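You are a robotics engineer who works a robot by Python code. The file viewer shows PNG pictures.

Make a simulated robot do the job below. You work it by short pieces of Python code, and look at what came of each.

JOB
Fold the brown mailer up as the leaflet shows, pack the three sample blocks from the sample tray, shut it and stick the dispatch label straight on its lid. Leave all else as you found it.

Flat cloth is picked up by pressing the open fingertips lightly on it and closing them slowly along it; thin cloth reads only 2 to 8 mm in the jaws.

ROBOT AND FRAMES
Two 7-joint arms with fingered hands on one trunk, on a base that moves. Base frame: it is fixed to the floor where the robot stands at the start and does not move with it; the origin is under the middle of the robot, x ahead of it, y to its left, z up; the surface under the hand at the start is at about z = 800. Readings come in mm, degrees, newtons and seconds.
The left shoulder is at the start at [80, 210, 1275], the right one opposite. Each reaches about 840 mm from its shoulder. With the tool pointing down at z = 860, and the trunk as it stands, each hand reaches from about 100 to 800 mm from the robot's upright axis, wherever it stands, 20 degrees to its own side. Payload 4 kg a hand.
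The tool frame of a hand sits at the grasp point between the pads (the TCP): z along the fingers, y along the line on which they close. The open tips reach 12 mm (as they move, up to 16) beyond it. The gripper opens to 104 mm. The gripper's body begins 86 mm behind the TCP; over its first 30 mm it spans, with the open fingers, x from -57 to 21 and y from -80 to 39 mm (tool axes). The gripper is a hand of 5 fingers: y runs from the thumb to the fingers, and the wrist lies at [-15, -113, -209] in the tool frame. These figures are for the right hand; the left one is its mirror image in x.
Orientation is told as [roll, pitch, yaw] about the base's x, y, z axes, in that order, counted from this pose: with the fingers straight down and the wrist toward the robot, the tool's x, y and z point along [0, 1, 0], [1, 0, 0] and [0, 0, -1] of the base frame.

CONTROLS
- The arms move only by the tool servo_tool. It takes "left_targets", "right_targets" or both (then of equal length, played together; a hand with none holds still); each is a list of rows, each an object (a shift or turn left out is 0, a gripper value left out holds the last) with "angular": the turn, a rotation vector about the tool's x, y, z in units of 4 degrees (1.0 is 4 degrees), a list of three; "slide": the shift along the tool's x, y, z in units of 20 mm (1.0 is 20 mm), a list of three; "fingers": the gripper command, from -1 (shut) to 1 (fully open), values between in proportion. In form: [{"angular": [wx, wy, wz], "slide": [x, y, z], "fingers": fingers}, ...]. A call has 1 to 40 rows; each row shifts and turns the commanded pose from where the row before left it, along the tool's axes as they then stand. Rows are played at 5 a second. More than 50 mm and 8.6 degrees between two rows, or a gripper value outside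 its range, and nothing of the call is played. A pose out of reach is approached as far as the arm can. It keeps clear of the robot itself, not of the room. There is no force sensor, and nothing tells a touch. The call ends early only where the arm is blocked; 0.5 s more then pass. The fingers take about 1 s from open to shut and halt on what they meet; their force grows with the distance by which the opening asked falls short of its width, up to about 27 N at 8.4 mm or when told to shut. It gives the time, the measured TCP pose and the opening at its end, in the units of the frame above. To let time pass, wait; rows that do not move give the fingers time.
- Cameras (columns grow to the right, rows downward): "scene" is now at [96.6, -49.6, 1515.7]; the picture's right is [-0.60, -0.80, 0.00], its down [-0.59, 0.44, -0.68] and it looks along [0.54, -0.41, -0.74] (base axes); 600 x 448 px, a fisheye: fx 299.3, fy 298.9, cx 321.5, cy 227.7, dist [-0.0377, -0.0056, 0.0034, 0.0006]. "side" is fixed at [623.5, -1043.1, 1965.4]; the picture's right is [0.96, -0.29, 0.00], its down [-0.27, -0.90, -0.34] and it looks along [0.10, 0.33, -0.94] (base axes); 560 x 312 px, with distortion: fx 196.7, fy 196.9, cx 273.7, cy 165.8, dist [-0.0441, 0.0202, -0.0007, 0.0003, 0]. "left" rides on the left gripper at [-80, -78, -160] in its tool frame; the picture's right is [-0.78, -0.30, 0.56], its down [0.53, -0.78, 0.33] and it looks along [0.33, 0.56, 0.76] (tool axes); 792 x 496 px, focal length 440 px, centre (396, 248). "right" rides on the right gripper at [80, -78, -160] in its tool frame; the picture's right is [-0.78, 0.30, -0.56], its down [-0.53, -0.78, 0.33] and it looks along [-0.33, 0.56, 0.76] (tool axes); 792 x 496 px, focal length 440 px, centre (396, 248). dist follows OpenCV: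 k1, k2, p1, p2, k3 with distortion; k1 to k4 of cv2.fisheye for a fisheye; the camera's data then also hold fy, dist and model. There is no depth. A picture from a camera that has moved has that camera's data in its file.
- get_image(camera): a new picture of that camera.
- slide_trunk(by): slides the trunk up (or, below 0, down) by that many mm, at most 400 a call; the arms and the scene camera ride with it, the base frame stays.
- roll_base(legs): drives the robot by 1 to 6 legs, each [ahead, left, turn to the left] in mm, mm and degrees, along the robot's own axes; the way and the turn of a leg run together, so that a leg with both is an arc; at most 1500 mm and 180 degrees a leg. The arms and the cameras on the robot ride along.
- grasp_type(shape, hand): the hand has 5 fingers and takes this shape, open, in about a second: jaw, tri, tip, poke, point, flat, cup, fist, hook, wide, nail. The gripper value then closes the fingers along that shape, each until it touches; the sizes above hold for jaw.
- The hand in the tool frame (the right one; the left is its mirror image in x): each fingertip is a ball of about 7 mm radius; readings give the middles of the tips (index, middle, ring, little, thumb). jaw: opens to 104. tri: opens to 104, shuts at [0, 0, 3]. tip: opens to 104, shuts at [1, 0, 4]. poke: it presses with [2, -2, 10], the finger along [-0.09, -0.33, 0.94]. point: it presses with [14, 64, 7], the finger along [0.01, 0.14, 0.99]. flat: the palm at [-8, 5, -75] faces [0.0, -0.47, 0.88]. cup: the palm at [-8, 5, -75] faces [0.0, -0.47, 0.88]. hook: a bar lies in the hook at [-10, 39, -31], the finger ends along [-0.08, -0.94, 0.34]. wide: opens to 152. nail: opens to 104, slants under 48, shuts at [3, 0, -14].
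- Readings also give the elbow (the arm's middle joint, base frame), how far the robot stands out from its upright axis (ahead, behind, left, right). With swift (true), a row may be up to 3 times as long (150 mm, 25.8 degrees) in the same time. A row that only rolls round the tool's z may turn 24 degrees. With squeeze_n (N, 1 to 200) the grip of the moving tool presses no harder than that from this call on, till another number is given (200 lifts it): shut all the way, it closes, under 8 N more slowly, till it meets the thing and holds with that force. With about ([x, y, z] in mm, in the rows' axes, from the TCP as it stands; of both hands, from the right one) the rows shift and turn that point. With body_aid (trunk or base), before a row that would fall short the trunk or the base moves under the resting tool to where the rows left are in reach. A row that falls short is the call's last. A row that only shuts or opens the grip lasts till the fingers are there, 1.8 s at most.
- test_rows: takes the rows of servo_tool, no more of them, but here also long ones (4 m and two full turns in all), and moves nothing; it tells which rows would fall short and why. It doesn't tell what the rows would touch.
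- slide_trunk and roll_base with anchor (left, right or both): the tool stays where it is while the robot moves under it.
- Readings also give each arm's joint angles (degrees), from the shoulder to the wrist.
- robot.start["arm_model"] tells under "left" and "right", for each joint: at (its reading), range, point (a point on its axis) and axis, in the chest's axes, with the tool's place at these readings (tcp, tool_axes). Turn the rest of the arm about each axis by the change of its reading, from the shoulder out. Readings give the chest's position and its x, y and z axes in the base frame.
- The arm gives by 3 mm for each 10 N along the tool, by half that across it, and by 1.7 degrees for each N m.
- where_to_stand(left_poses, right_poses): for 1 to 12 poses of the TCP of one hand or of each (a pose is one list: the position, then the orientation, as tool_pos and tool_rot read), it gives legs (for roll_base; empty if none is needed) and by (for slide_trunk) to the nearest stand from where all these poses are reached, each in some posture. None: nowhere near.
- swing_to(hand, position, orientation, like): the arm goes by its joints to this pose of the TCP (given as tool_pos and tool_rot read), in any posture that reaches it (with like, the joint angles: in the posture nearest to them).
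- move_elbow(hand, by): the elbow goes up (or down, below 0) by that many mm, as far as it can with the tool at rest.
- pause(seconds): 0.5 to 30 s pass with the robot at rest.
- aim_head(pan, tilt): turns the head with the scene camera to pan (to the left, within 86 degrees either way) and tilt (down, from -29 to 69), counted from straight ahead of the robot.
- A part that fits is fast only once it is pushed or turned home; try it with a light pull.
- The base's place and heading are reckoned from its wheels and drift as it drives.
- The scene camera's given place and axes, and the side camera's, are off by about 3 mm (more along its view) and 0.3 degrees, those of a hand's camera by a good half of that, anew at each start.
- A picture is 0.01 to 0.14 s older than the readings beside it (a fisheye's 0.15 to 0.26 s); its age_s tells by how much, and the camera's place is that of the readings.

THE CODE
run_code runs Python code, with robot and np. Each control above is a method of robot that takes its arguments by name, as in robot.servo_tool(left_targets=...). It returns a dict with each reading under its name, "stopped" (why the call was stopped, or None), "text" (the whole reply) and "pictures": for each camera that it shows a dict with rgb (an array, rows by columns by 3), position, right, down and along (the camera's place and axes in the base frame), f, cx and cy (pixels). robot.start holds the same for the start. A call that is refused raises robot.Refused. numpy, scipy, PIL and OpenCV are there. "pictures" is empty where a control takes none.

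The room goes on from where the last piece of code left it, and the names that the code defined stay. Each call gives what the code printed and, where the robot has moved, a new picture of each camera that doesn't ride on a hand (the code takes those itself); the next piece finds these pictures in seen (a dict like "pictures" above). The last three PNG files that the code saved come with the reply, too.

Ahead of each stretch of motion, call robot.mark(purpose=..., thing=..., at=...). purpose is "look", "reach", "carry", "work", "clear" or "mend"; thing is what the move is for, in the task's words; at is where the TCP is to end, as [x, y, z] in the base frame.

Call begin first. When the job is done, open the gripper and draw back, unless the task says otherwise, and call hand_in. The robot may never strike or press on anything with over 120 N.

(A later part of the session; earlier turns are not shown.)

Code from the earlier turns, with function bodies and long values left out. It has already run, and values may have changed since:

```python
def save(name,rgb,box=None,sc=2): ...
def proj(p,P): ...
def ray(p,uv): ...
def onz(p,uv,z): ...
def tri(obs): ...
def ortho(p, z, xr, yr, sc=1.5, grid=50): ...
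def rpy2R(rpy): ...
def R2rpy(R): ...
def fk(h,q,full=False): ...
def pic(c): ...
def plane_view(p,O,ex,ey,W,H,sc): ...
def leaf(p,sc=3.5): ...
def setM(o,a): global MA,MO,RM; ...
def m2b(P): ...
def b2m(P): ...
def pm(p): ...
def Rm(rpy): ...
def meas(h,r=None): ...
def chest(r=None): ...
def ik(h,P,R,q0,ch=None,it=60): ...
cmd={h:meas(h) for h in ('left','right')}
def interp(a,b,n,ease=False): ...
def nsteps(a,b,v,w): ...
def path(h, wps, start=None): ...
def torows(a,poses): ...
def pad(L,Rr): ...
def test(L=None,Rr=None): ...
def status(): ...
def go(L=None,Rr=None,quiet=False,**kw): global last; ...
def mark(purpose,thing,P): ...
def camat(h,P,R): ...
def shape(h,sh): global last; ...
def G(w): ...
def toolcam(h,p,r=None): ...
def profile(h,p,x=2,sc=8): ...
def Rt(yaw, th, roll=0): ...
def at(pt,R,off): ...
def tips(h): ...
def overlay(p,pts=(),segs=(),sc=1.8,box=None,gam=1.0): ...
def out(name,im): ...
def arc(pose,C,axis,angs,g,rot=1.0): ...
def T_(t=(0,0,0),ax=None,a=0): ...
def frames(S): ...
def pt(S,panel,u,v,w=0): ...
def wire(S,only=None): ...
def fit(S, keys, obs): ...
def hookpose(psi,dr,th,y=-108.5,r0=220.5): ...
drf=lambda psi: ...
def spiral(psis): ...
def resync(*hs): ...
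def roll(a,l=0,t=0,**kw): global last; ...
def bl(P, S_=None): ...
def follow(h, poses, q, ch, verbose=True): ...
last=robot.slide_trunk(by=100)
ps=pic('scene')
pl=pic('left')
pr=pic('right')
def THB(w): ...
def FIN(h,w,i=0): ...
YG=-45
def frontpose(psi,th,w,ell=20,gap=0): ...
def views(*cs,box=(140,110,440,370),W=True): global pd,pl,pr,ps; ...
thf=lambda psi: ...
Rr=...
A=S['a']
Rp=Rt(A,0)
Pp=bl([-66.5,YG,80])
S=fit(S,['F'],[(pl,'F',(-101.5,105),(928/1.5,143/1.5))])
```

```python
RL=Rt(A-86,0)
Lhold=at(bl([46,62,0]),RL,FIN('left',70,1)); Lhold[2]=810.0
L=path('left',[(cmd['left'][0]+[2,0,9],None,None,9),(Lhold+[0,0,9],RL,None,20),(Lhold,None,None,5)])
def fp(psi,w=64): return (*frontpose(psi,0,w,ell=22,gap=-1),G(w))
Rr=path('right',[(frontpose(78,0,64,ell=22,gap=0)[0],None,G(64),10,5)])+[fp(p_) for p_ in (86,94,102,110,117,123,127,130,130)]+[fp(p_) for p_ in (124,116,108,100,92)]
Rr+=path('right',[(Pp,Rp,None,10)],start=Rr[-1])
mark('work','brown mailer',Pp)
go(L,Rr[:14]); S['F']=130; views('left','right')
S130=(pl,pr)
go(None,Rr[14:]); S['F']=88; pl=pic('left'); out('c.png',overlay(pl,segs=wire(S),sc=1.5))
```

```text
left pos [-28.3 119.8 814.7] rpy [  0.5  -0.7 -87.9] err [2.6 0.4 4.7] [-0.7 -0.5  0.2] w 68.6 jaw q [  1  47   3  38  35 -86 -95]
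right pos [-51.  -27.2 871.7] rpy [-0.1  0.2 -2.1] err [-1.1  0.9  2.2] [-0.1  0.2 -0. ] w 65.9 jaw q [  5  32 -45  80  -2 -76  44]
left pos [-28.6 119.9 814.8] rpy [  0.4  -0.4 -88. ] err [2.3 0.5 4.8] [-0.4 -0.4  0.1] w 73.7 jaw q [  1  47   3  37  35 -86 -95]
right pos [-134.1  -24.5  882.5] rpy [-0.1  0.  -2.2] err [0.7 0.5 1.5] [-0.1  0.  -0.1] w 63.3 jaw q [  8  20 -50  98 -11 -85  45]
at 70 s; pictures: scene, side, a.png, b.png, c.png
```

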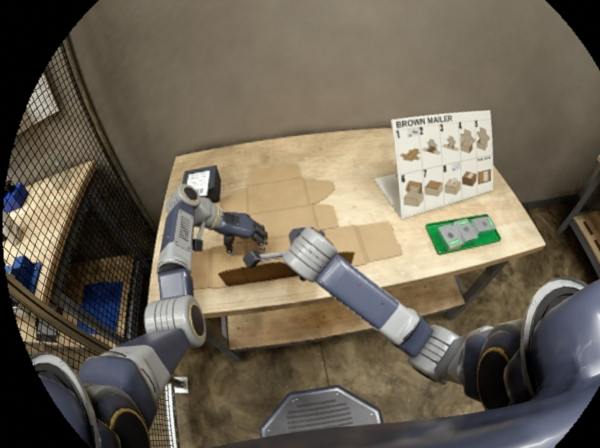

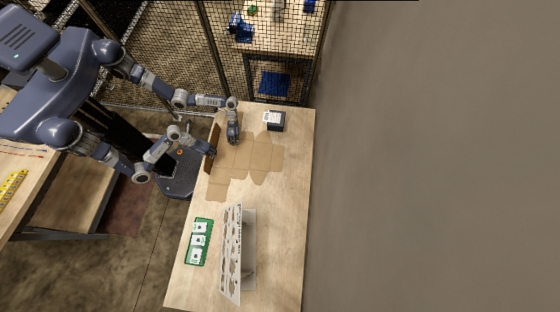

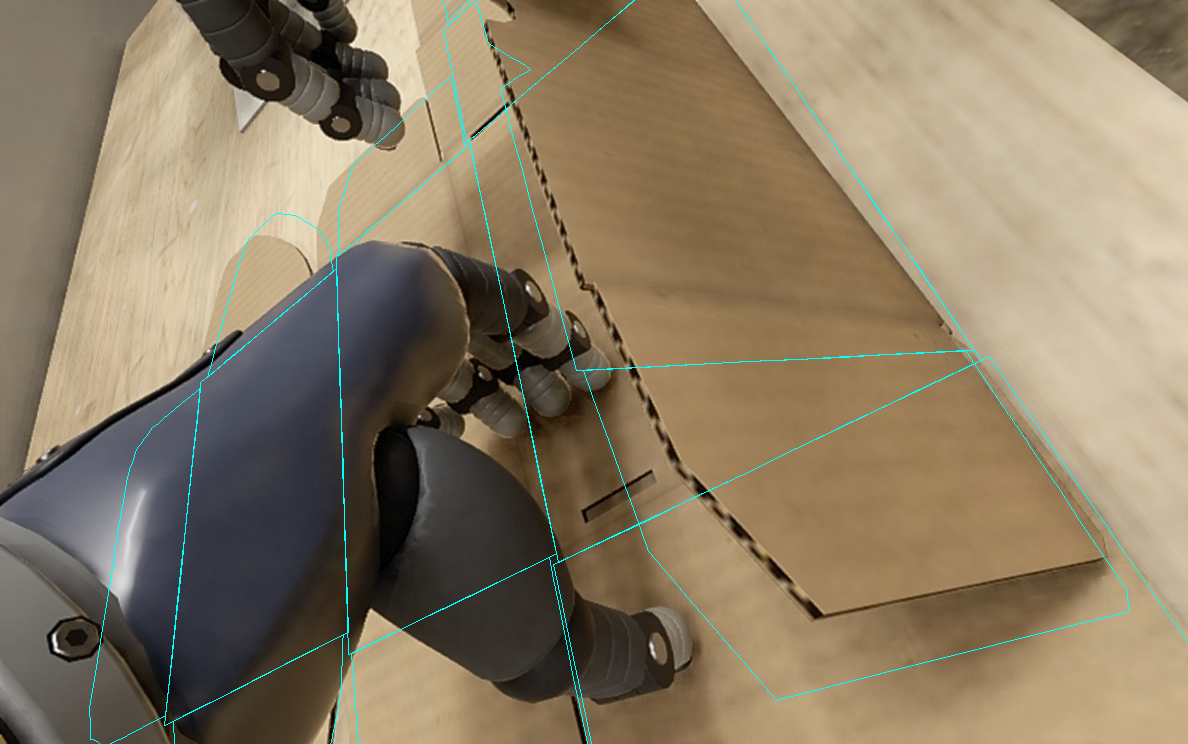

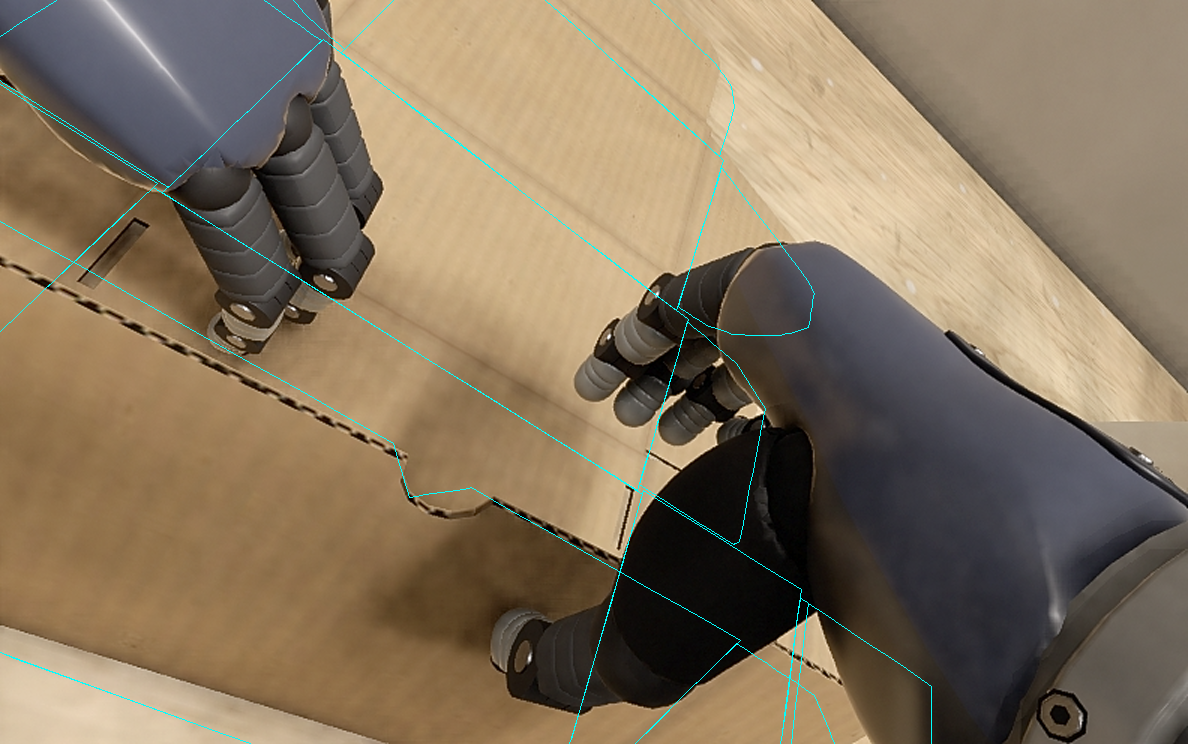

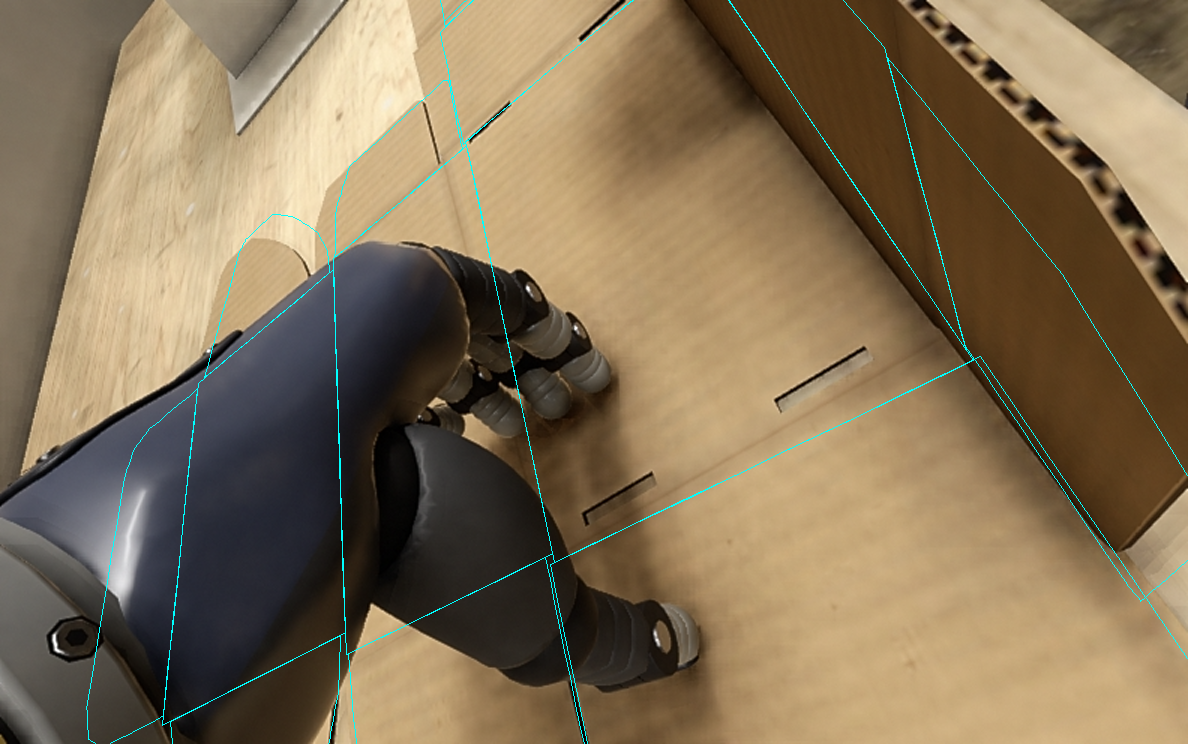

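```python
l_,r_=S130
Sa=fit(S,['x','y','a','F'],[(r_,'base',(68,-105),(647/1.5,451/1.5)),(r_,'base',(48,-100),(627/1.5,487/1.5)),(l_,'base',(-66.5,106),(944/1.5,325/1.5)),(l_,'F',(-101.5,105),(584/1.5,287/1.5)),(r_,'F',(-101.5,-11),(495/1.5,500/1.5)),(l_,'base',(68,-106),(441/1.5,161/1.5)),(l_,'base',(48,104.5),(587/1.5,521/1.5))])
pr=pic('right')
S=fit(Sa,['x','y','a'],[(pl,'base',(-66.5,106),(937/1.5,325/1.5)),(pl,'base',(68,-106),(440/1.5,163/1.5)),(pl,'base',(48,104.5),(587/1.5,524/1.5)),(pl,'base',(-48,100),(866/1.5,348/1.5))])
S=fit(S,['F'],[(pl,'eFL',(-98.5,37),(1095/1.5,175/1.5))])
views()
```

```text
{'x': -56.4, 'y': 11.9, 'a': 2.0, 'F': 120.3} res [ 0.8  1.5  2.3  1.  -1.5  1.   2.7  3.7  6.   3.3  0.3  3.   3.3  3.6]
{'x': -58.2, 'y': 11.8, 'a': 1.7} res [ 1.4  0.6  0.8  0.2  2.4 -0.1 -3.4 -0.3]
{'F': 83.1} res [ -6.1 -11. ]
at 70 s; pictures: a.png, b.png, c.png
```

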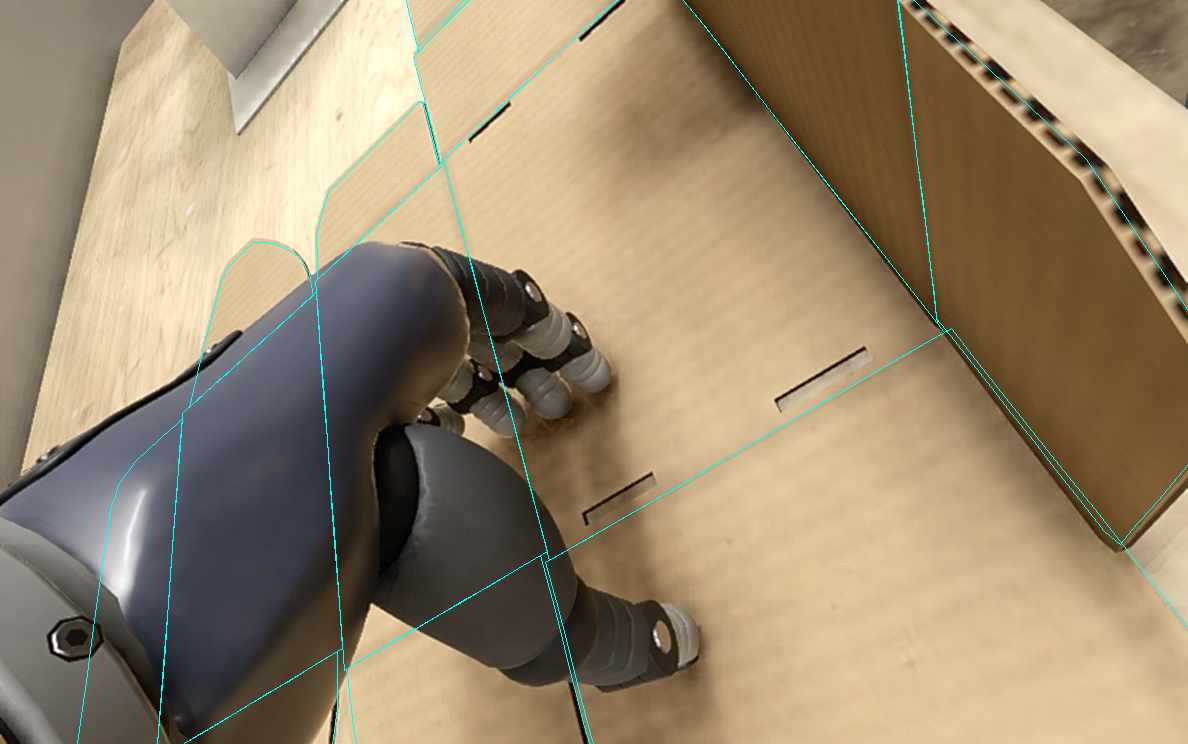

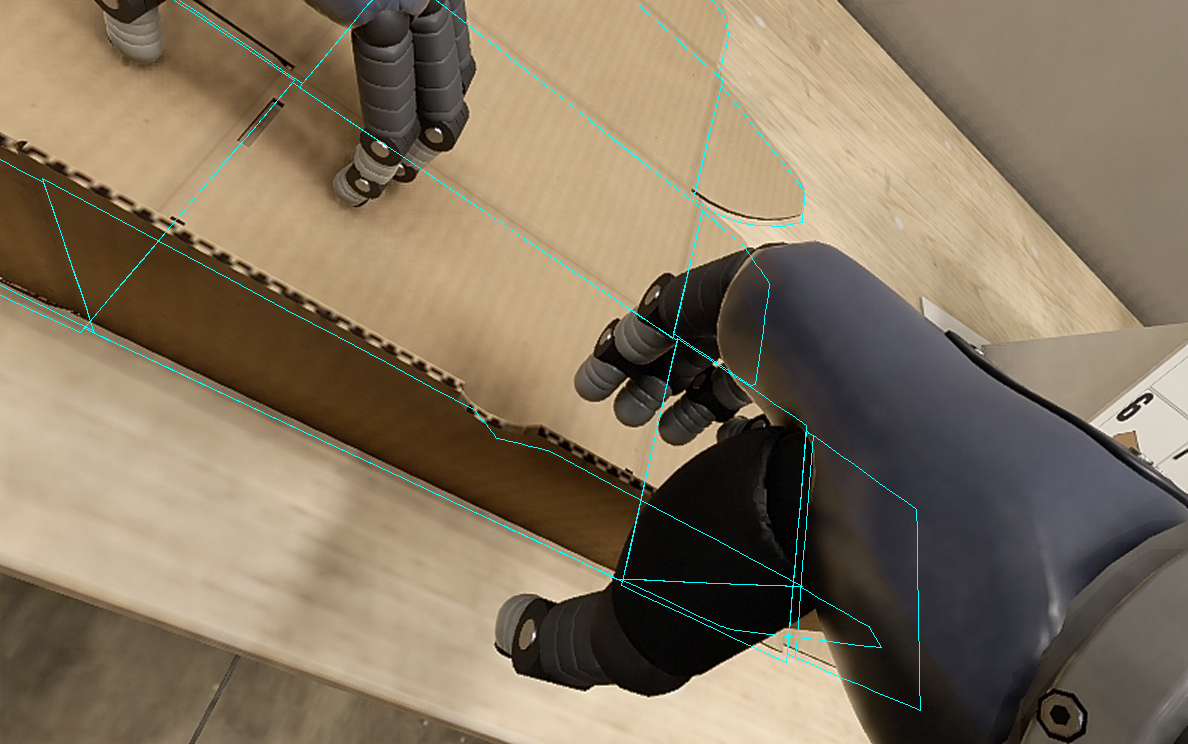

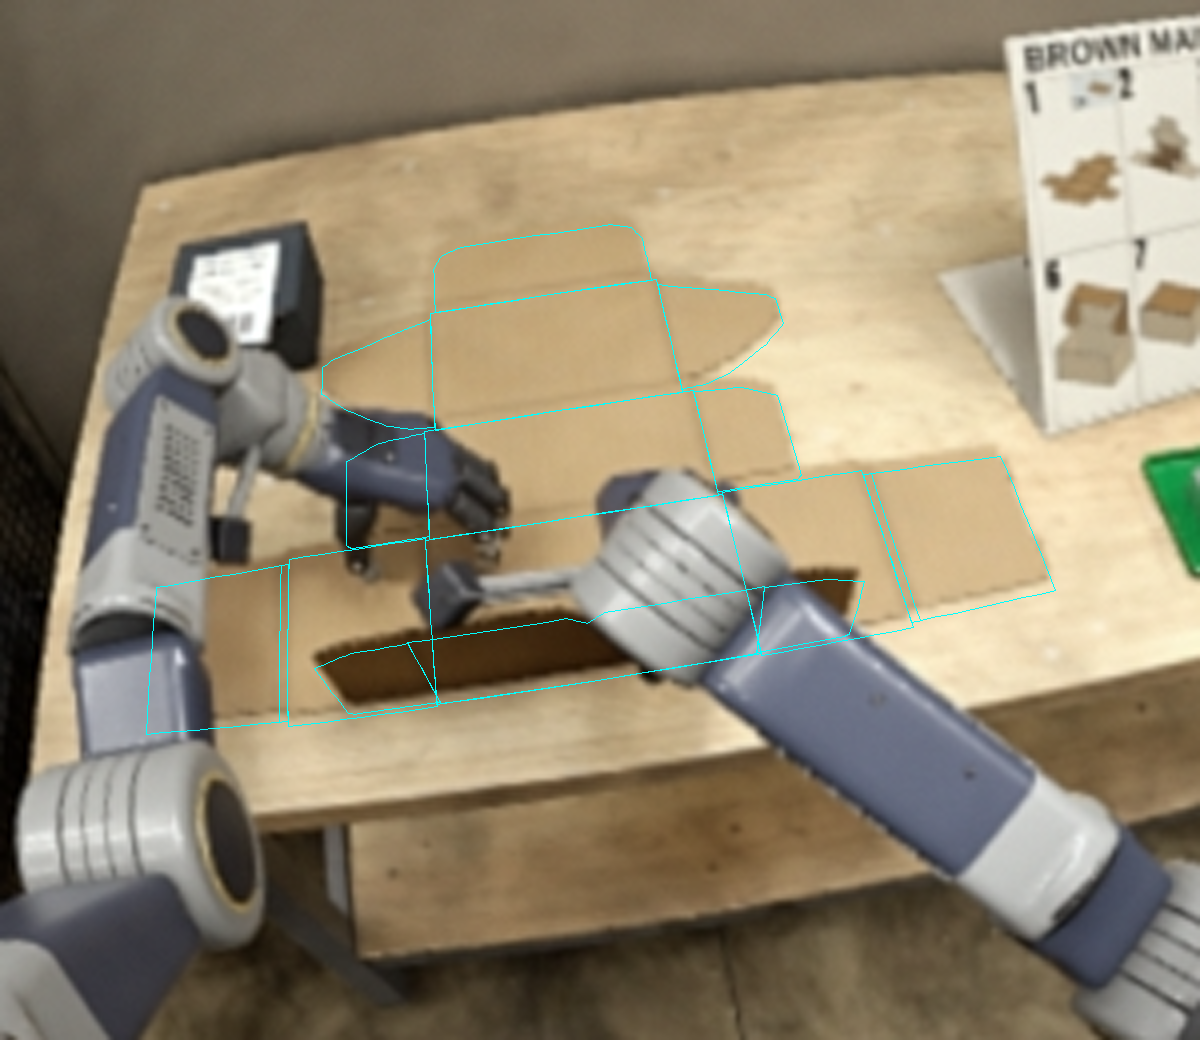

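```python
S.update(x=-57.3,y=11.8,a=1.8,F=84); A=S['a']
YG=-10
Rp=Rt(A,6); Pp=pt(S,'F',-80,YG)
L=path('left',[(cmd['left'][0]+[0,0,40],None,None,15),([40,150,900],Rt(-15,0),1,30)])
Rr=path('right',[(None,None,None,10,3),(Pp,Rp,G(40),6)])
Rr+=path('right',[(None,None,-1,10,5)],start=Rr[-1])
test(L,Rr)
mark('reach','brown mailer',Pp)
go(L,Rr)
shape('left','hook')
print(last['right_fingertips'],last['left_fingertips'],last['right_grip_width'])
views('left','right'); out('c.png',profile('left',pl,x=-6))
```

```text
every row is in reach
left fingertips at the last pose, as now bent (base frame): [[642.0, -398.0, 896.0], [652.0, -385.0, 896.0], [663.0, -373.0, 900.0], [675.0, -362.0, 913.0], [580.0, -339.0, 896.0]]
right fingertips at the last pose, as now bent (base frame): [[433.0, -442.0, 881.0], [427.0, -458.0, 881.0], [422.0, -473.0, 884.0], [415.0, -486.0, 897.0], [360.0, -418.0, 874.0]]
left pos [ 38.5 151.1 899.7] rpy [  0.    0.1 -15.1] err [-1.5  1.1 -0.3] [ 0.   0.1 -0.1] w 97.1 jaw q [ -8  39   9  67   4 -70 -17]
right pos [-1.315e+02  7.000e-01  8.815e+02] rpy [ 0.1 -6.   2. ] err [0.3 1.2 0.9] [0.1 0.  0.2] w 0.2 jaw q [  7  18 -53  98 -16 -78  46]
[[5.6, 2.9, 4.0], [-11.1, 3.3, 2.9], [-27.2, 2.4, -0.3], [-42.1, -0.7, -12.1], [0.6, -8.7, 1.8]] [[-7.5, 34.1, -16.3], [10.1, 38.0, -9.6], [28.2, 33.1, -13.7], [47.7, 24.2, -28.0], [-49.2, 49.1, -42.2]] 0.2
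at 76 s; pictures: scene, side, a.png, b.png, c.png
```

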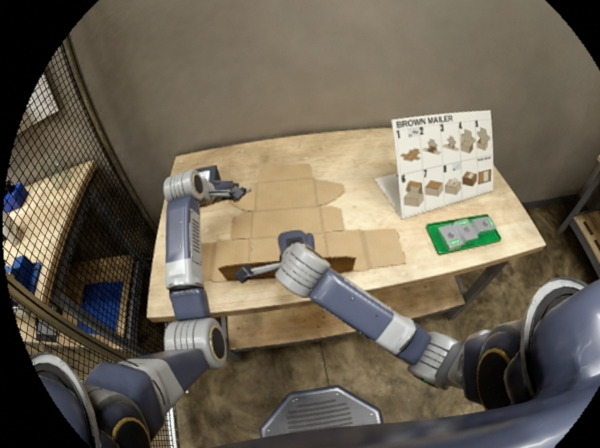

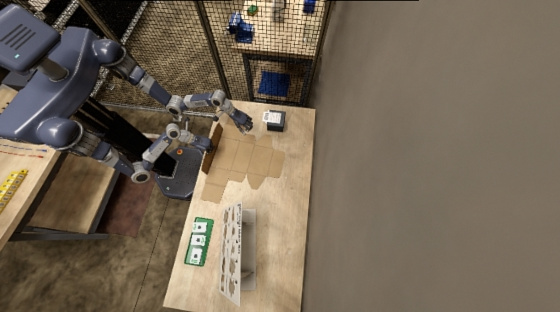

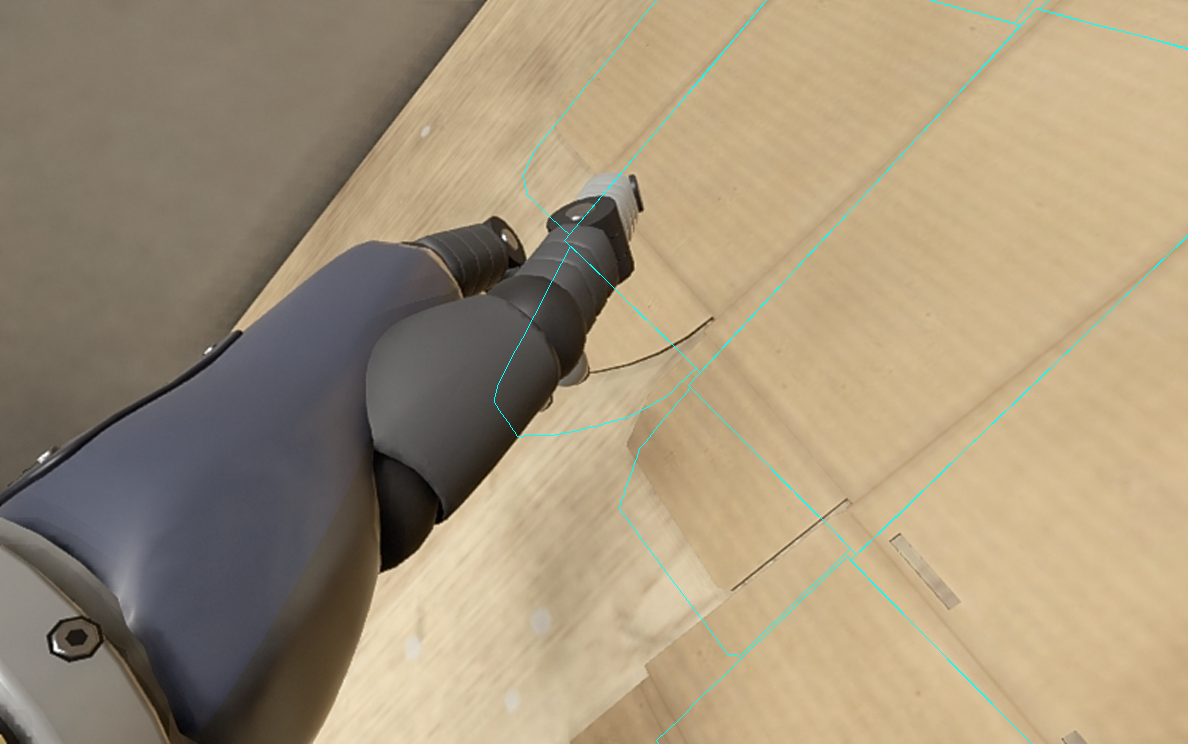

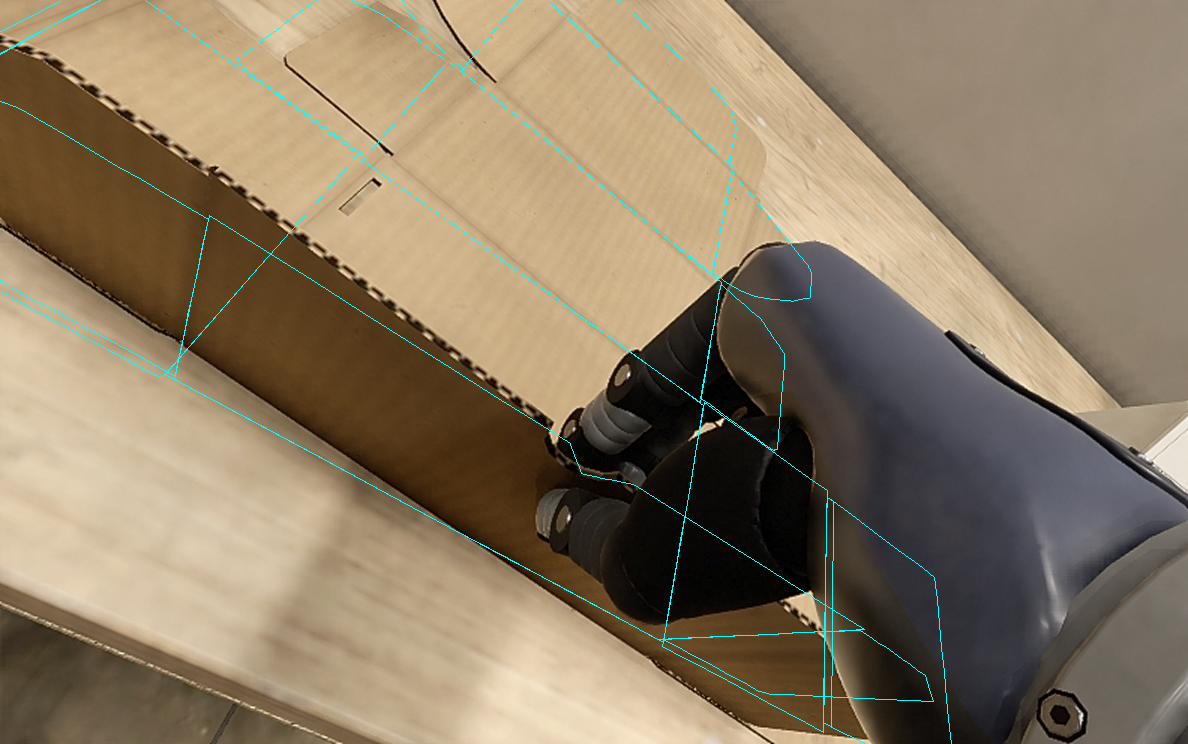

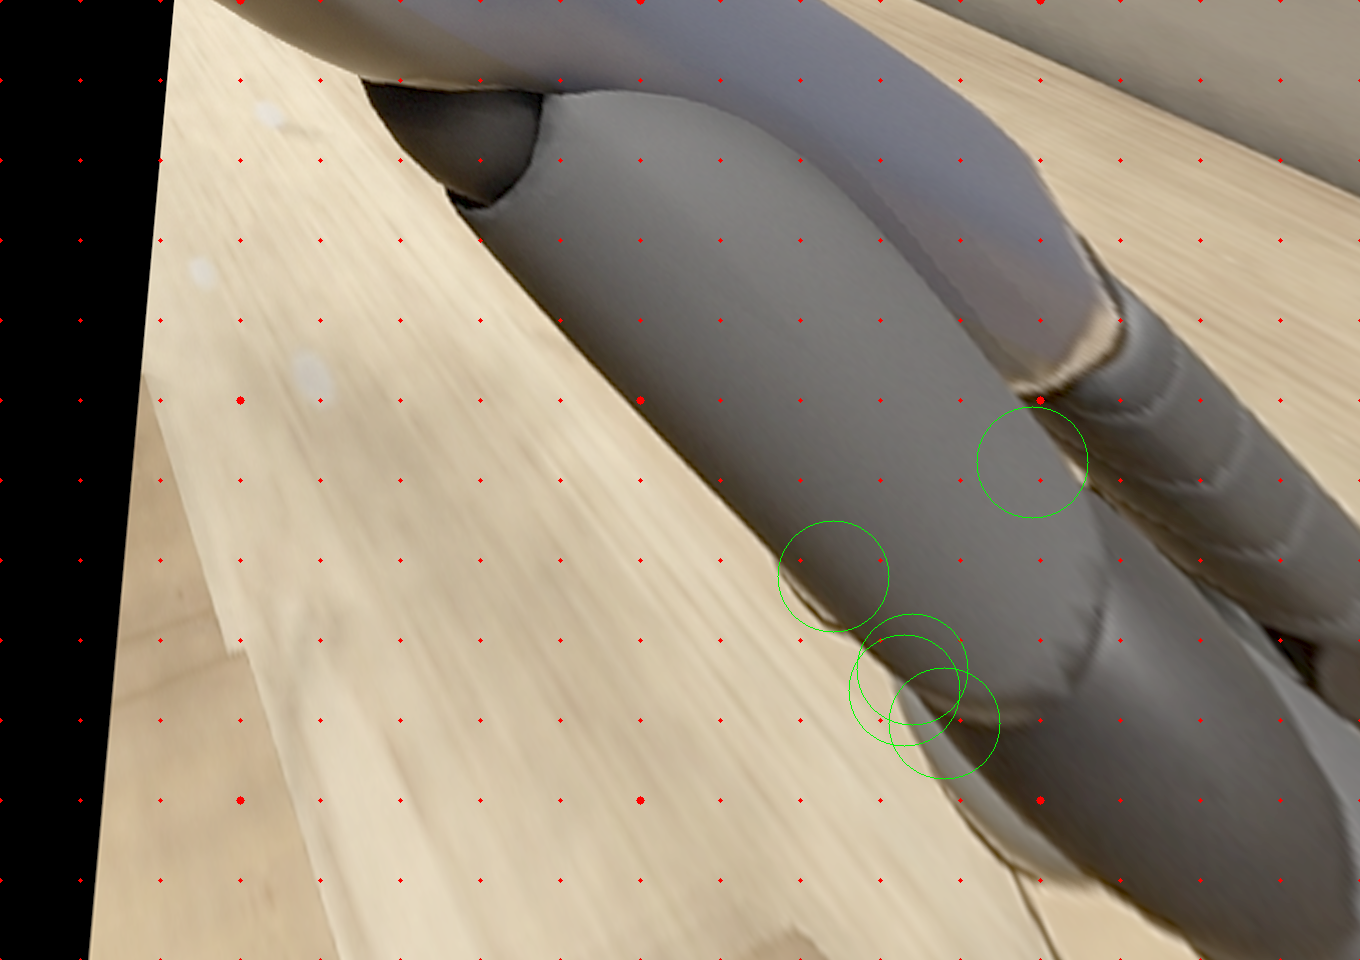

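```python
S=fit(S,['x','y','a','F'],[(pl,'base',(68,106),(847/1.5,501/1.5)),(pl,'lid',(2,97),(713/1.5,319/1.5)),(pl,'base',(48,104.5),(890/1.5,541/1.5)),(pr,'base',(68,106),(391/1.5,154/1.5)),(pr,'lid',(2,97),(496/1.5,81/1.5)),(pr,'F',(-101.5,105),(215/1.5,171/1.5)),(pr,'base',(-67,106),(178/1.5,338/1.5))])
mark('reach','brown mailer',Pp)
roll(57,anchor='right')
skew=S['a']-R2rpy(meas('right')[1])[2]; print('skew',skew)
def graspT(h,S_): 
    P,R=meas(h); T=np.eye(4); T[:3,:3]=R; T[:3,3]=P; return np.linalg.inv(frames(S_)['F'])@T
GT=graspT('right',S)
def hand_for(S_):
    T=frames(S_)['F']@GT; return T[:3,3],T[:3,:3]
St=dict(S); St.update(x=-80,y=10,a=0)
Pd,Rd=hand_for(St); print(Pd,R2rpy(Rd))
St2=dict(St); St2.update(F=S['F']-20,z=801+45)
Pu,Ru=hand_for(St2); print(Pu,R2rpy(Ru))
Rr=path('right',[(cmd['right'][0]+[-3,0,10],None,None,5),(Pu,Ru,None,12)])
test(None,Rr)
mark('carry','brown mailer',Pu)
go(None,Rr)
views(W=False)
```

```text
{'x': -55.2, 'y': 9.5, 'a': -4.6, 'F': 82.5} res [-1.7  3.3  0.5  0.5 -3.4  4.4  2.6  1.3  3.2  3.2 -0.4 -0.5  4.1  0.9]
left pos [ 95.9 151.2 898.9] rpy [  0.    0.1 -15.1] err [-1.2  1.1 -0.3] [-0.   0.  -0.1] w 40.1 hook q [ -8  39   9  67   4 -70 -17]
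right pos [-1.321e+02  8.000e-01  8.808e+02] rpy [ 0.2 -6.   1.9] err [-0.3  1.3  0.2] [0.2 0.  0.1] w 0.2 jaw q [  8   6 -55 107 -25 -79  45]
chest [-5.4400e+02  1.0000e-01  1.2548e+03]
skew -6.469508532333448
[-156.01441257   -4.80532447  880.8       ] [ 0.2        -6.          6.46950853]
[-182.73383072   -4.80532447  917.73335039] [ -2.25450414 -25.8619998    7.15356451]
every row is in reach
right fingertips at the last pose, as now bent (base frame): [[354.0, -411.0, 915.0], [348.0, -427.0, 917.0], [339.0, -441.0, 919.0], [328.0, -453.0, 930.0], [341.0, -412.0, 913.0]]
left pos [ 95.7 151.2 899.1] rpy [  0.    0.  -15.1] err [-1.4  1.1 -0.1] [-0.  -0.1 -0.1] w 40.1 hook q [ -8  39   9  67   4 -70 -17]
right pos [-184.3   -3.9  918.7] rpy [ -2.1 -25.9   7.5] err [-1.6  0.9  1. ] [ 0.1 -0.   0.4] w 0.2 jaw q [  1 -24 -48 118 -60 -50  45]
at 80 s; pictures: scene, side, a.png, b.png, c.png
```

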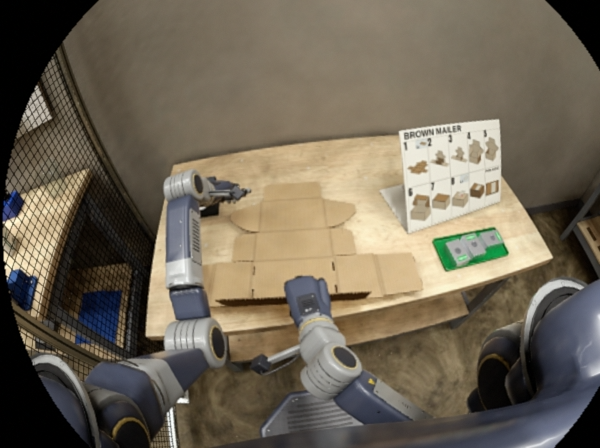

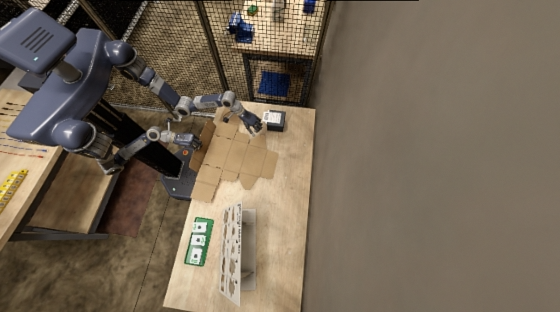

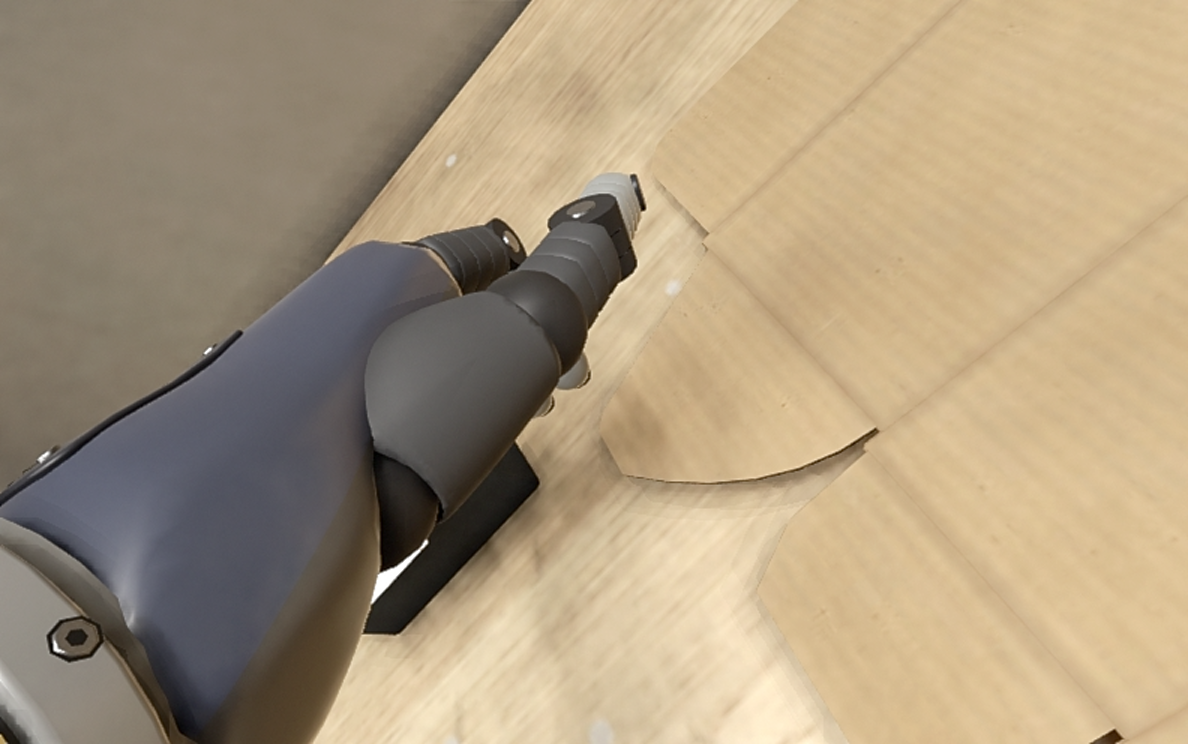

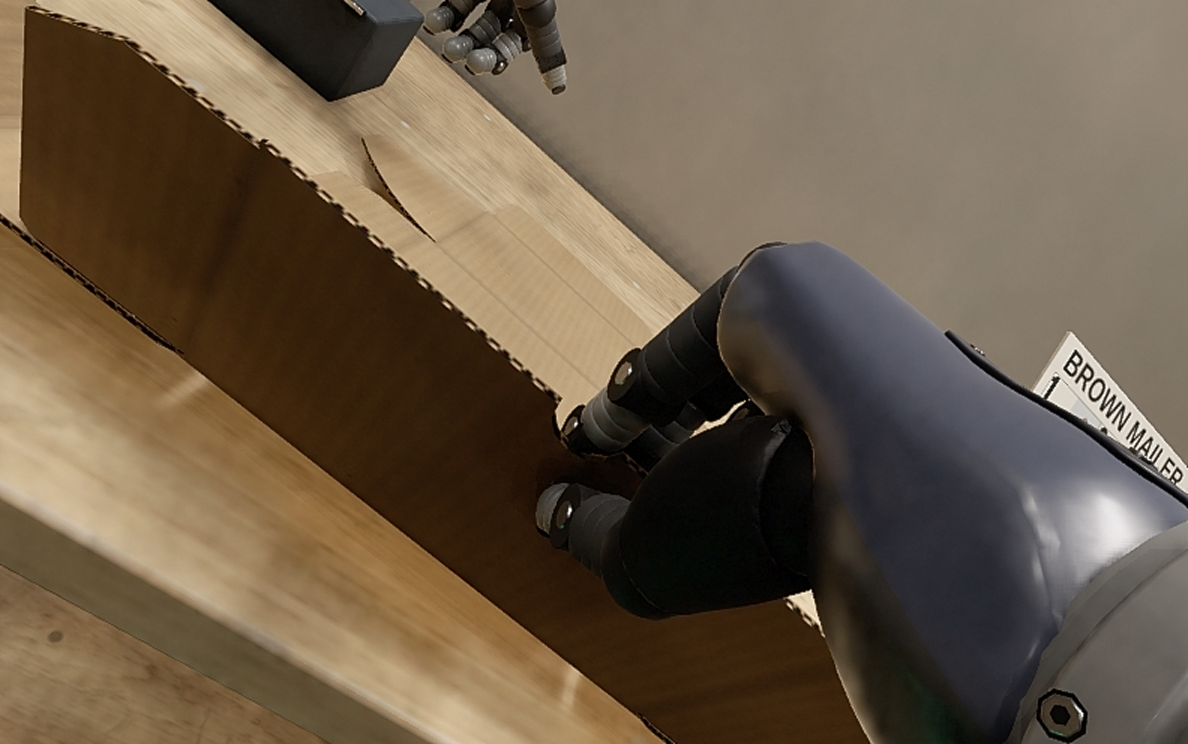

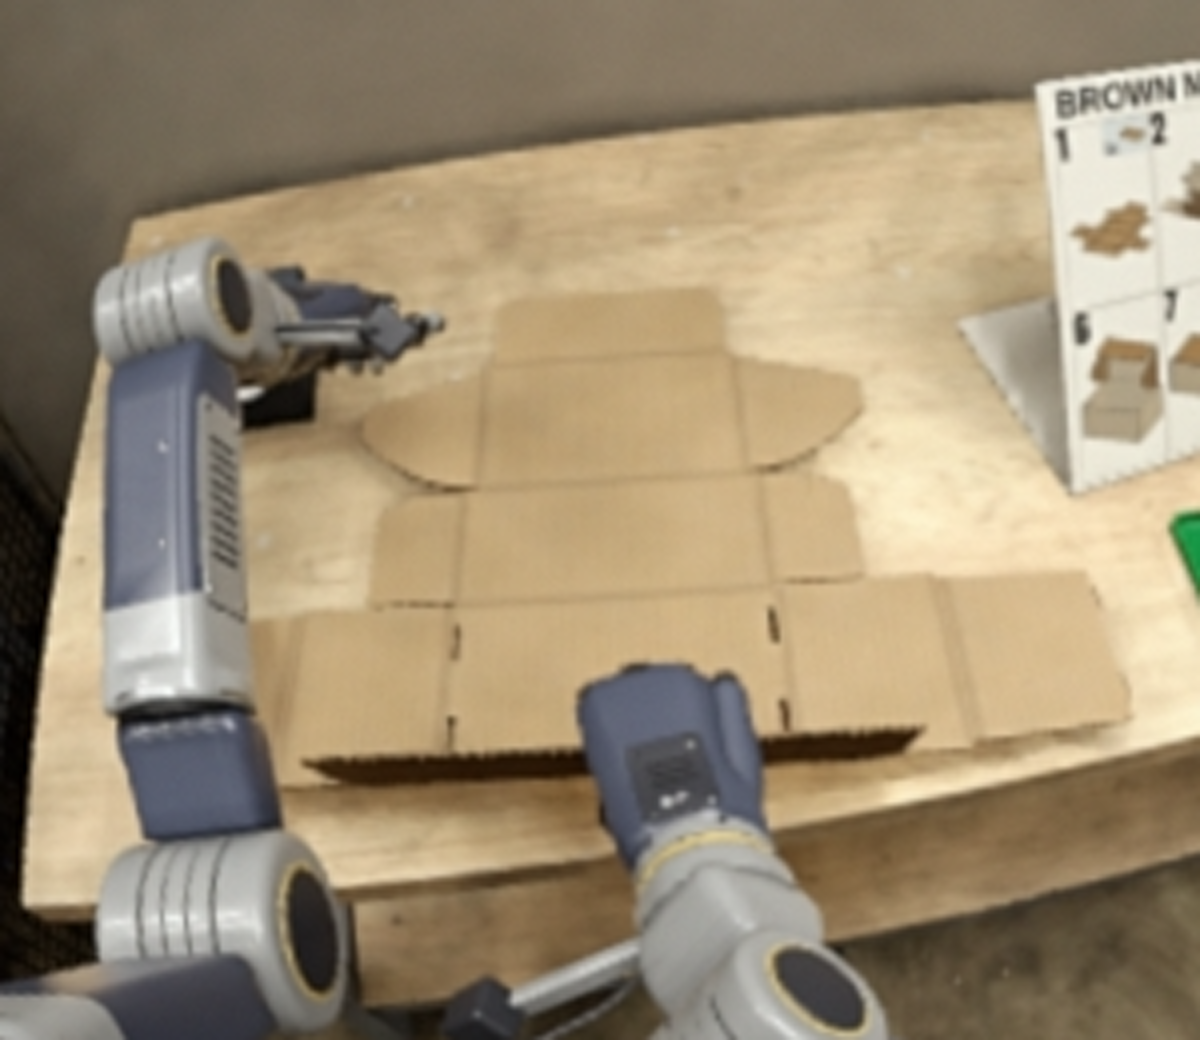

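```python
_frames=frames
def frames(S):
    f=_frames({**S,'x':0,'y':0,'z':0,'a':0}); b=T_((S['x'],S['y'],S['z']),(0,0,1),S['a'])@T_((0,0,0),(0,-1,0),S.get('p',0))@T_((0,0,0),(1,0,0),S.get('q',0))
    return {k:b@v for k,v in f.items()}
def T3(*obs): 
    X,e=tri([(pm(p),uv) for p,uv in obs]); return X.round(1),e
sp=lambda c,r_,box=(140,110),sc=4: (box[0]+(c+.5)/sc-.5,box[1]+(r_+.5)/sc-.5)
hp=lambda c,r_,sc=1.5: ((c+.5)/sc-.5,(r_+.5)/sc-.5)
print(T3((pl,hp(877,430)),(pr,hp(434,240))),T3((pl,hp(706,246)),(pr,hp(497,213))),T3((pl,hp(622,476)),(pr,hp(363,139))))
S.update(x=-85,y=10,a=0,z=840,p=-5,q=0,F=70)
S=fit(S,['x','y','z','a','p','q','F','B','lid'],[(pl,'lid',(2,97),hp(877,430)),(pr,'lid',(2,97),hp(434,240)),(pl,'lid',(123.5,97),hp(706,246)),(pl,'base',(68,106),hp(1115,731)),(pr,'F',(-101.5,105),hp(263,144)),(pr,'base',(-67,106),hp(183,352)),(pr,'F',(-101.5,11),hp(558,401)),(ps,'base',(66.5,-106),sp(778,581)),(ps,'lid',(130.5,-96),sp(729,349))])
views()
```

```text
(array([ 82.6,  84. , 819.2]), [2.6, 2.6]) (array([200.3,  68.4, 816.6]), [1.4, 1.4]) (array([148.3, 170.9, 812.5]), [1.3, 1.3])
{'x': -94.4, 'y': 1.5, 'z': 840.0, 'a': -5.6, 'p': -2.3, 'q': -0.3, 'F': 71.6, 'B': -8.2, 'lid': 7.6} res [-0.1 -0.4  4.   3.8 -0.2 -0.2 -2.9  3.1 -0.2 -0.5  1.8  2.1  0.6  0.4
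 -0.9  1.2  1.1  1.1]
at 80 s; pictures: a.png, b.png, c.png
```

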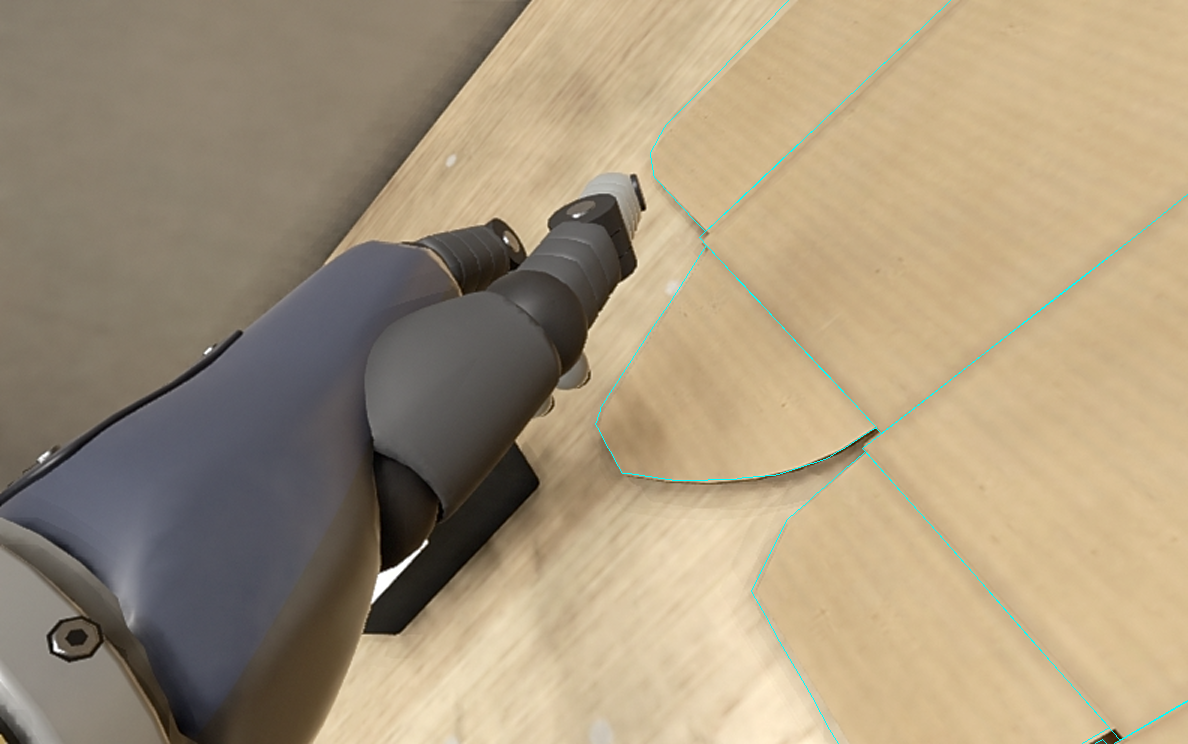

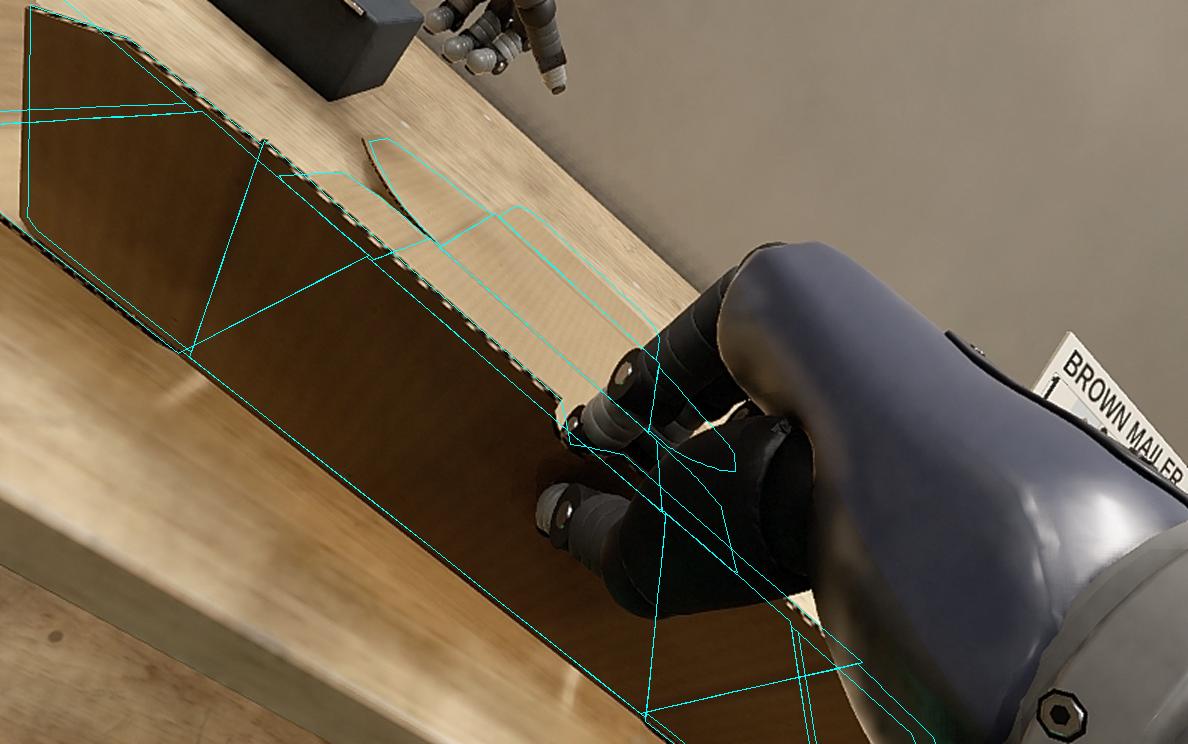

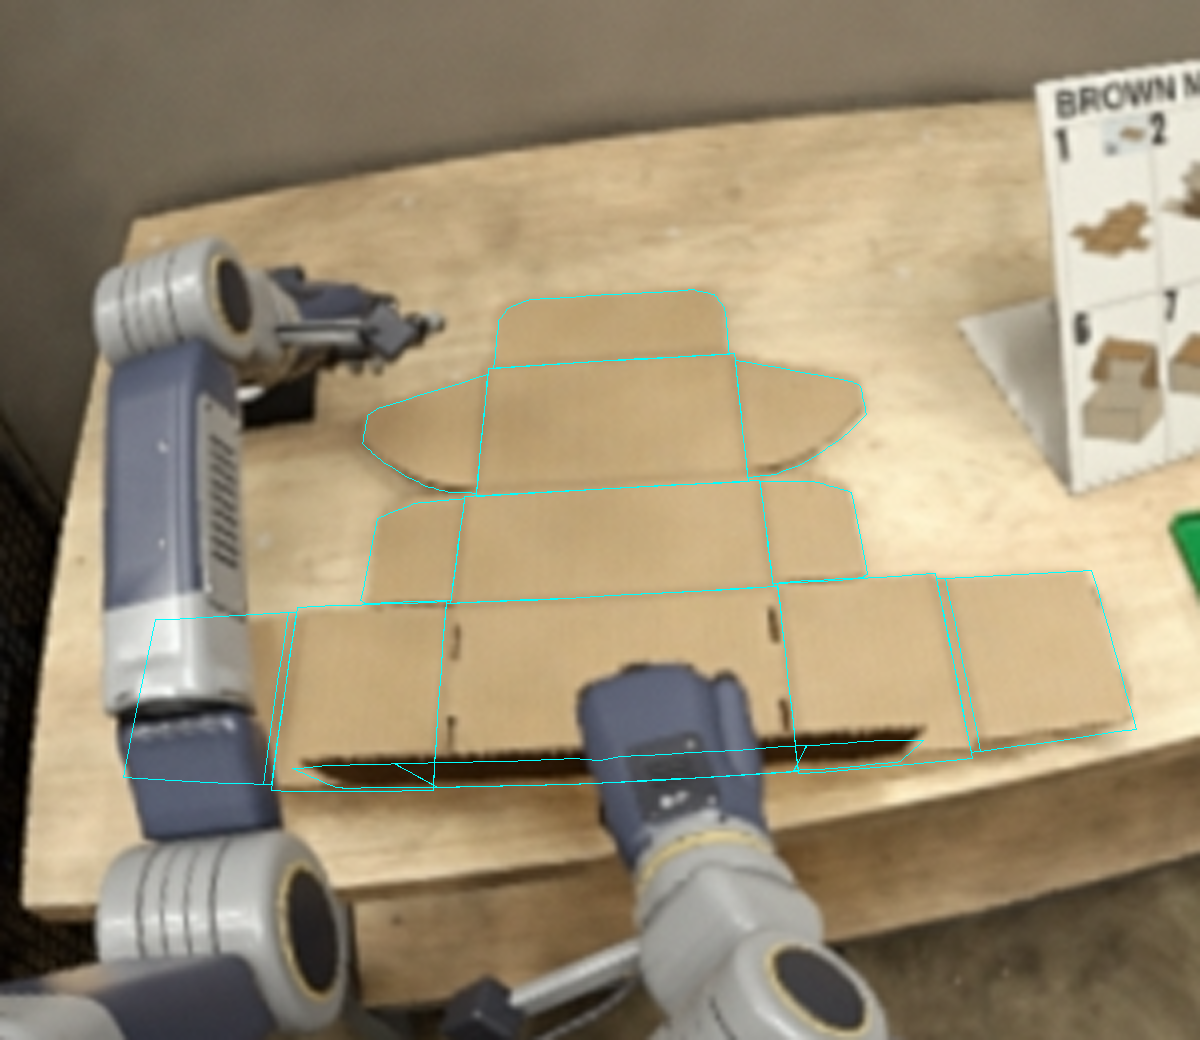

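```python
C=pt(S,'F',0,0)
Rr=arc(cmd['right'],C,[0,-1,0],[4,8,12,15,17],-1)
Rr=[(p+np.array([0,0,2*(i+1)]),r_,g) for i,(p,r_,g) in enumerate(Rr)]
HK=np.array([-7.5,34.1,-16.3])
Rh=Rt(-15,5)
L=path('left',[(at([205,100,925],Rh,HK),Rh,None,25)])
test(L,Rr)
mark('reach','brown mailer',L[-1][0])
go(L,Rr)
views(W=False)
```

```text
every row is in reach
left fingertips at the last pose, as now bent (base frame): [[740.0, -480.0, 926.0], [756.0, -468.0, 920.0], [762.0, -451.0, 924.0], [765.0, -429.0, 939.0], [724.0, -519.0, 952.0]]
right fingertips at the last pose, as now bent (base frame): [[337.0, -403.0, 918.0], [328.0, -418.0, 919.0], [319.0, -432.0, 920.0], [305.0, -443.0, 930.0], [324.0, -405.0, 912.0]]
left pos [172.9 117.1 906.6] rpy [  0.2  -5.1 -15.1] err [-2.6  1.5  0.8] [ 0.2 -0.1 -0.1] w 40.1 hook q [ -9  52   8  44   4 -55 -15]
right pos [-204.1   -3.   919.4] rpy [ -4.8 -42.7   8.7] err [-0.4  1.8  1.4] [0.2 0.  0.1] w 0.2 jaw q [ -10  -33  -40  110 -102  -43   85]
at 81 s; pictures: scene, side, a.png, b.png, c.png
```

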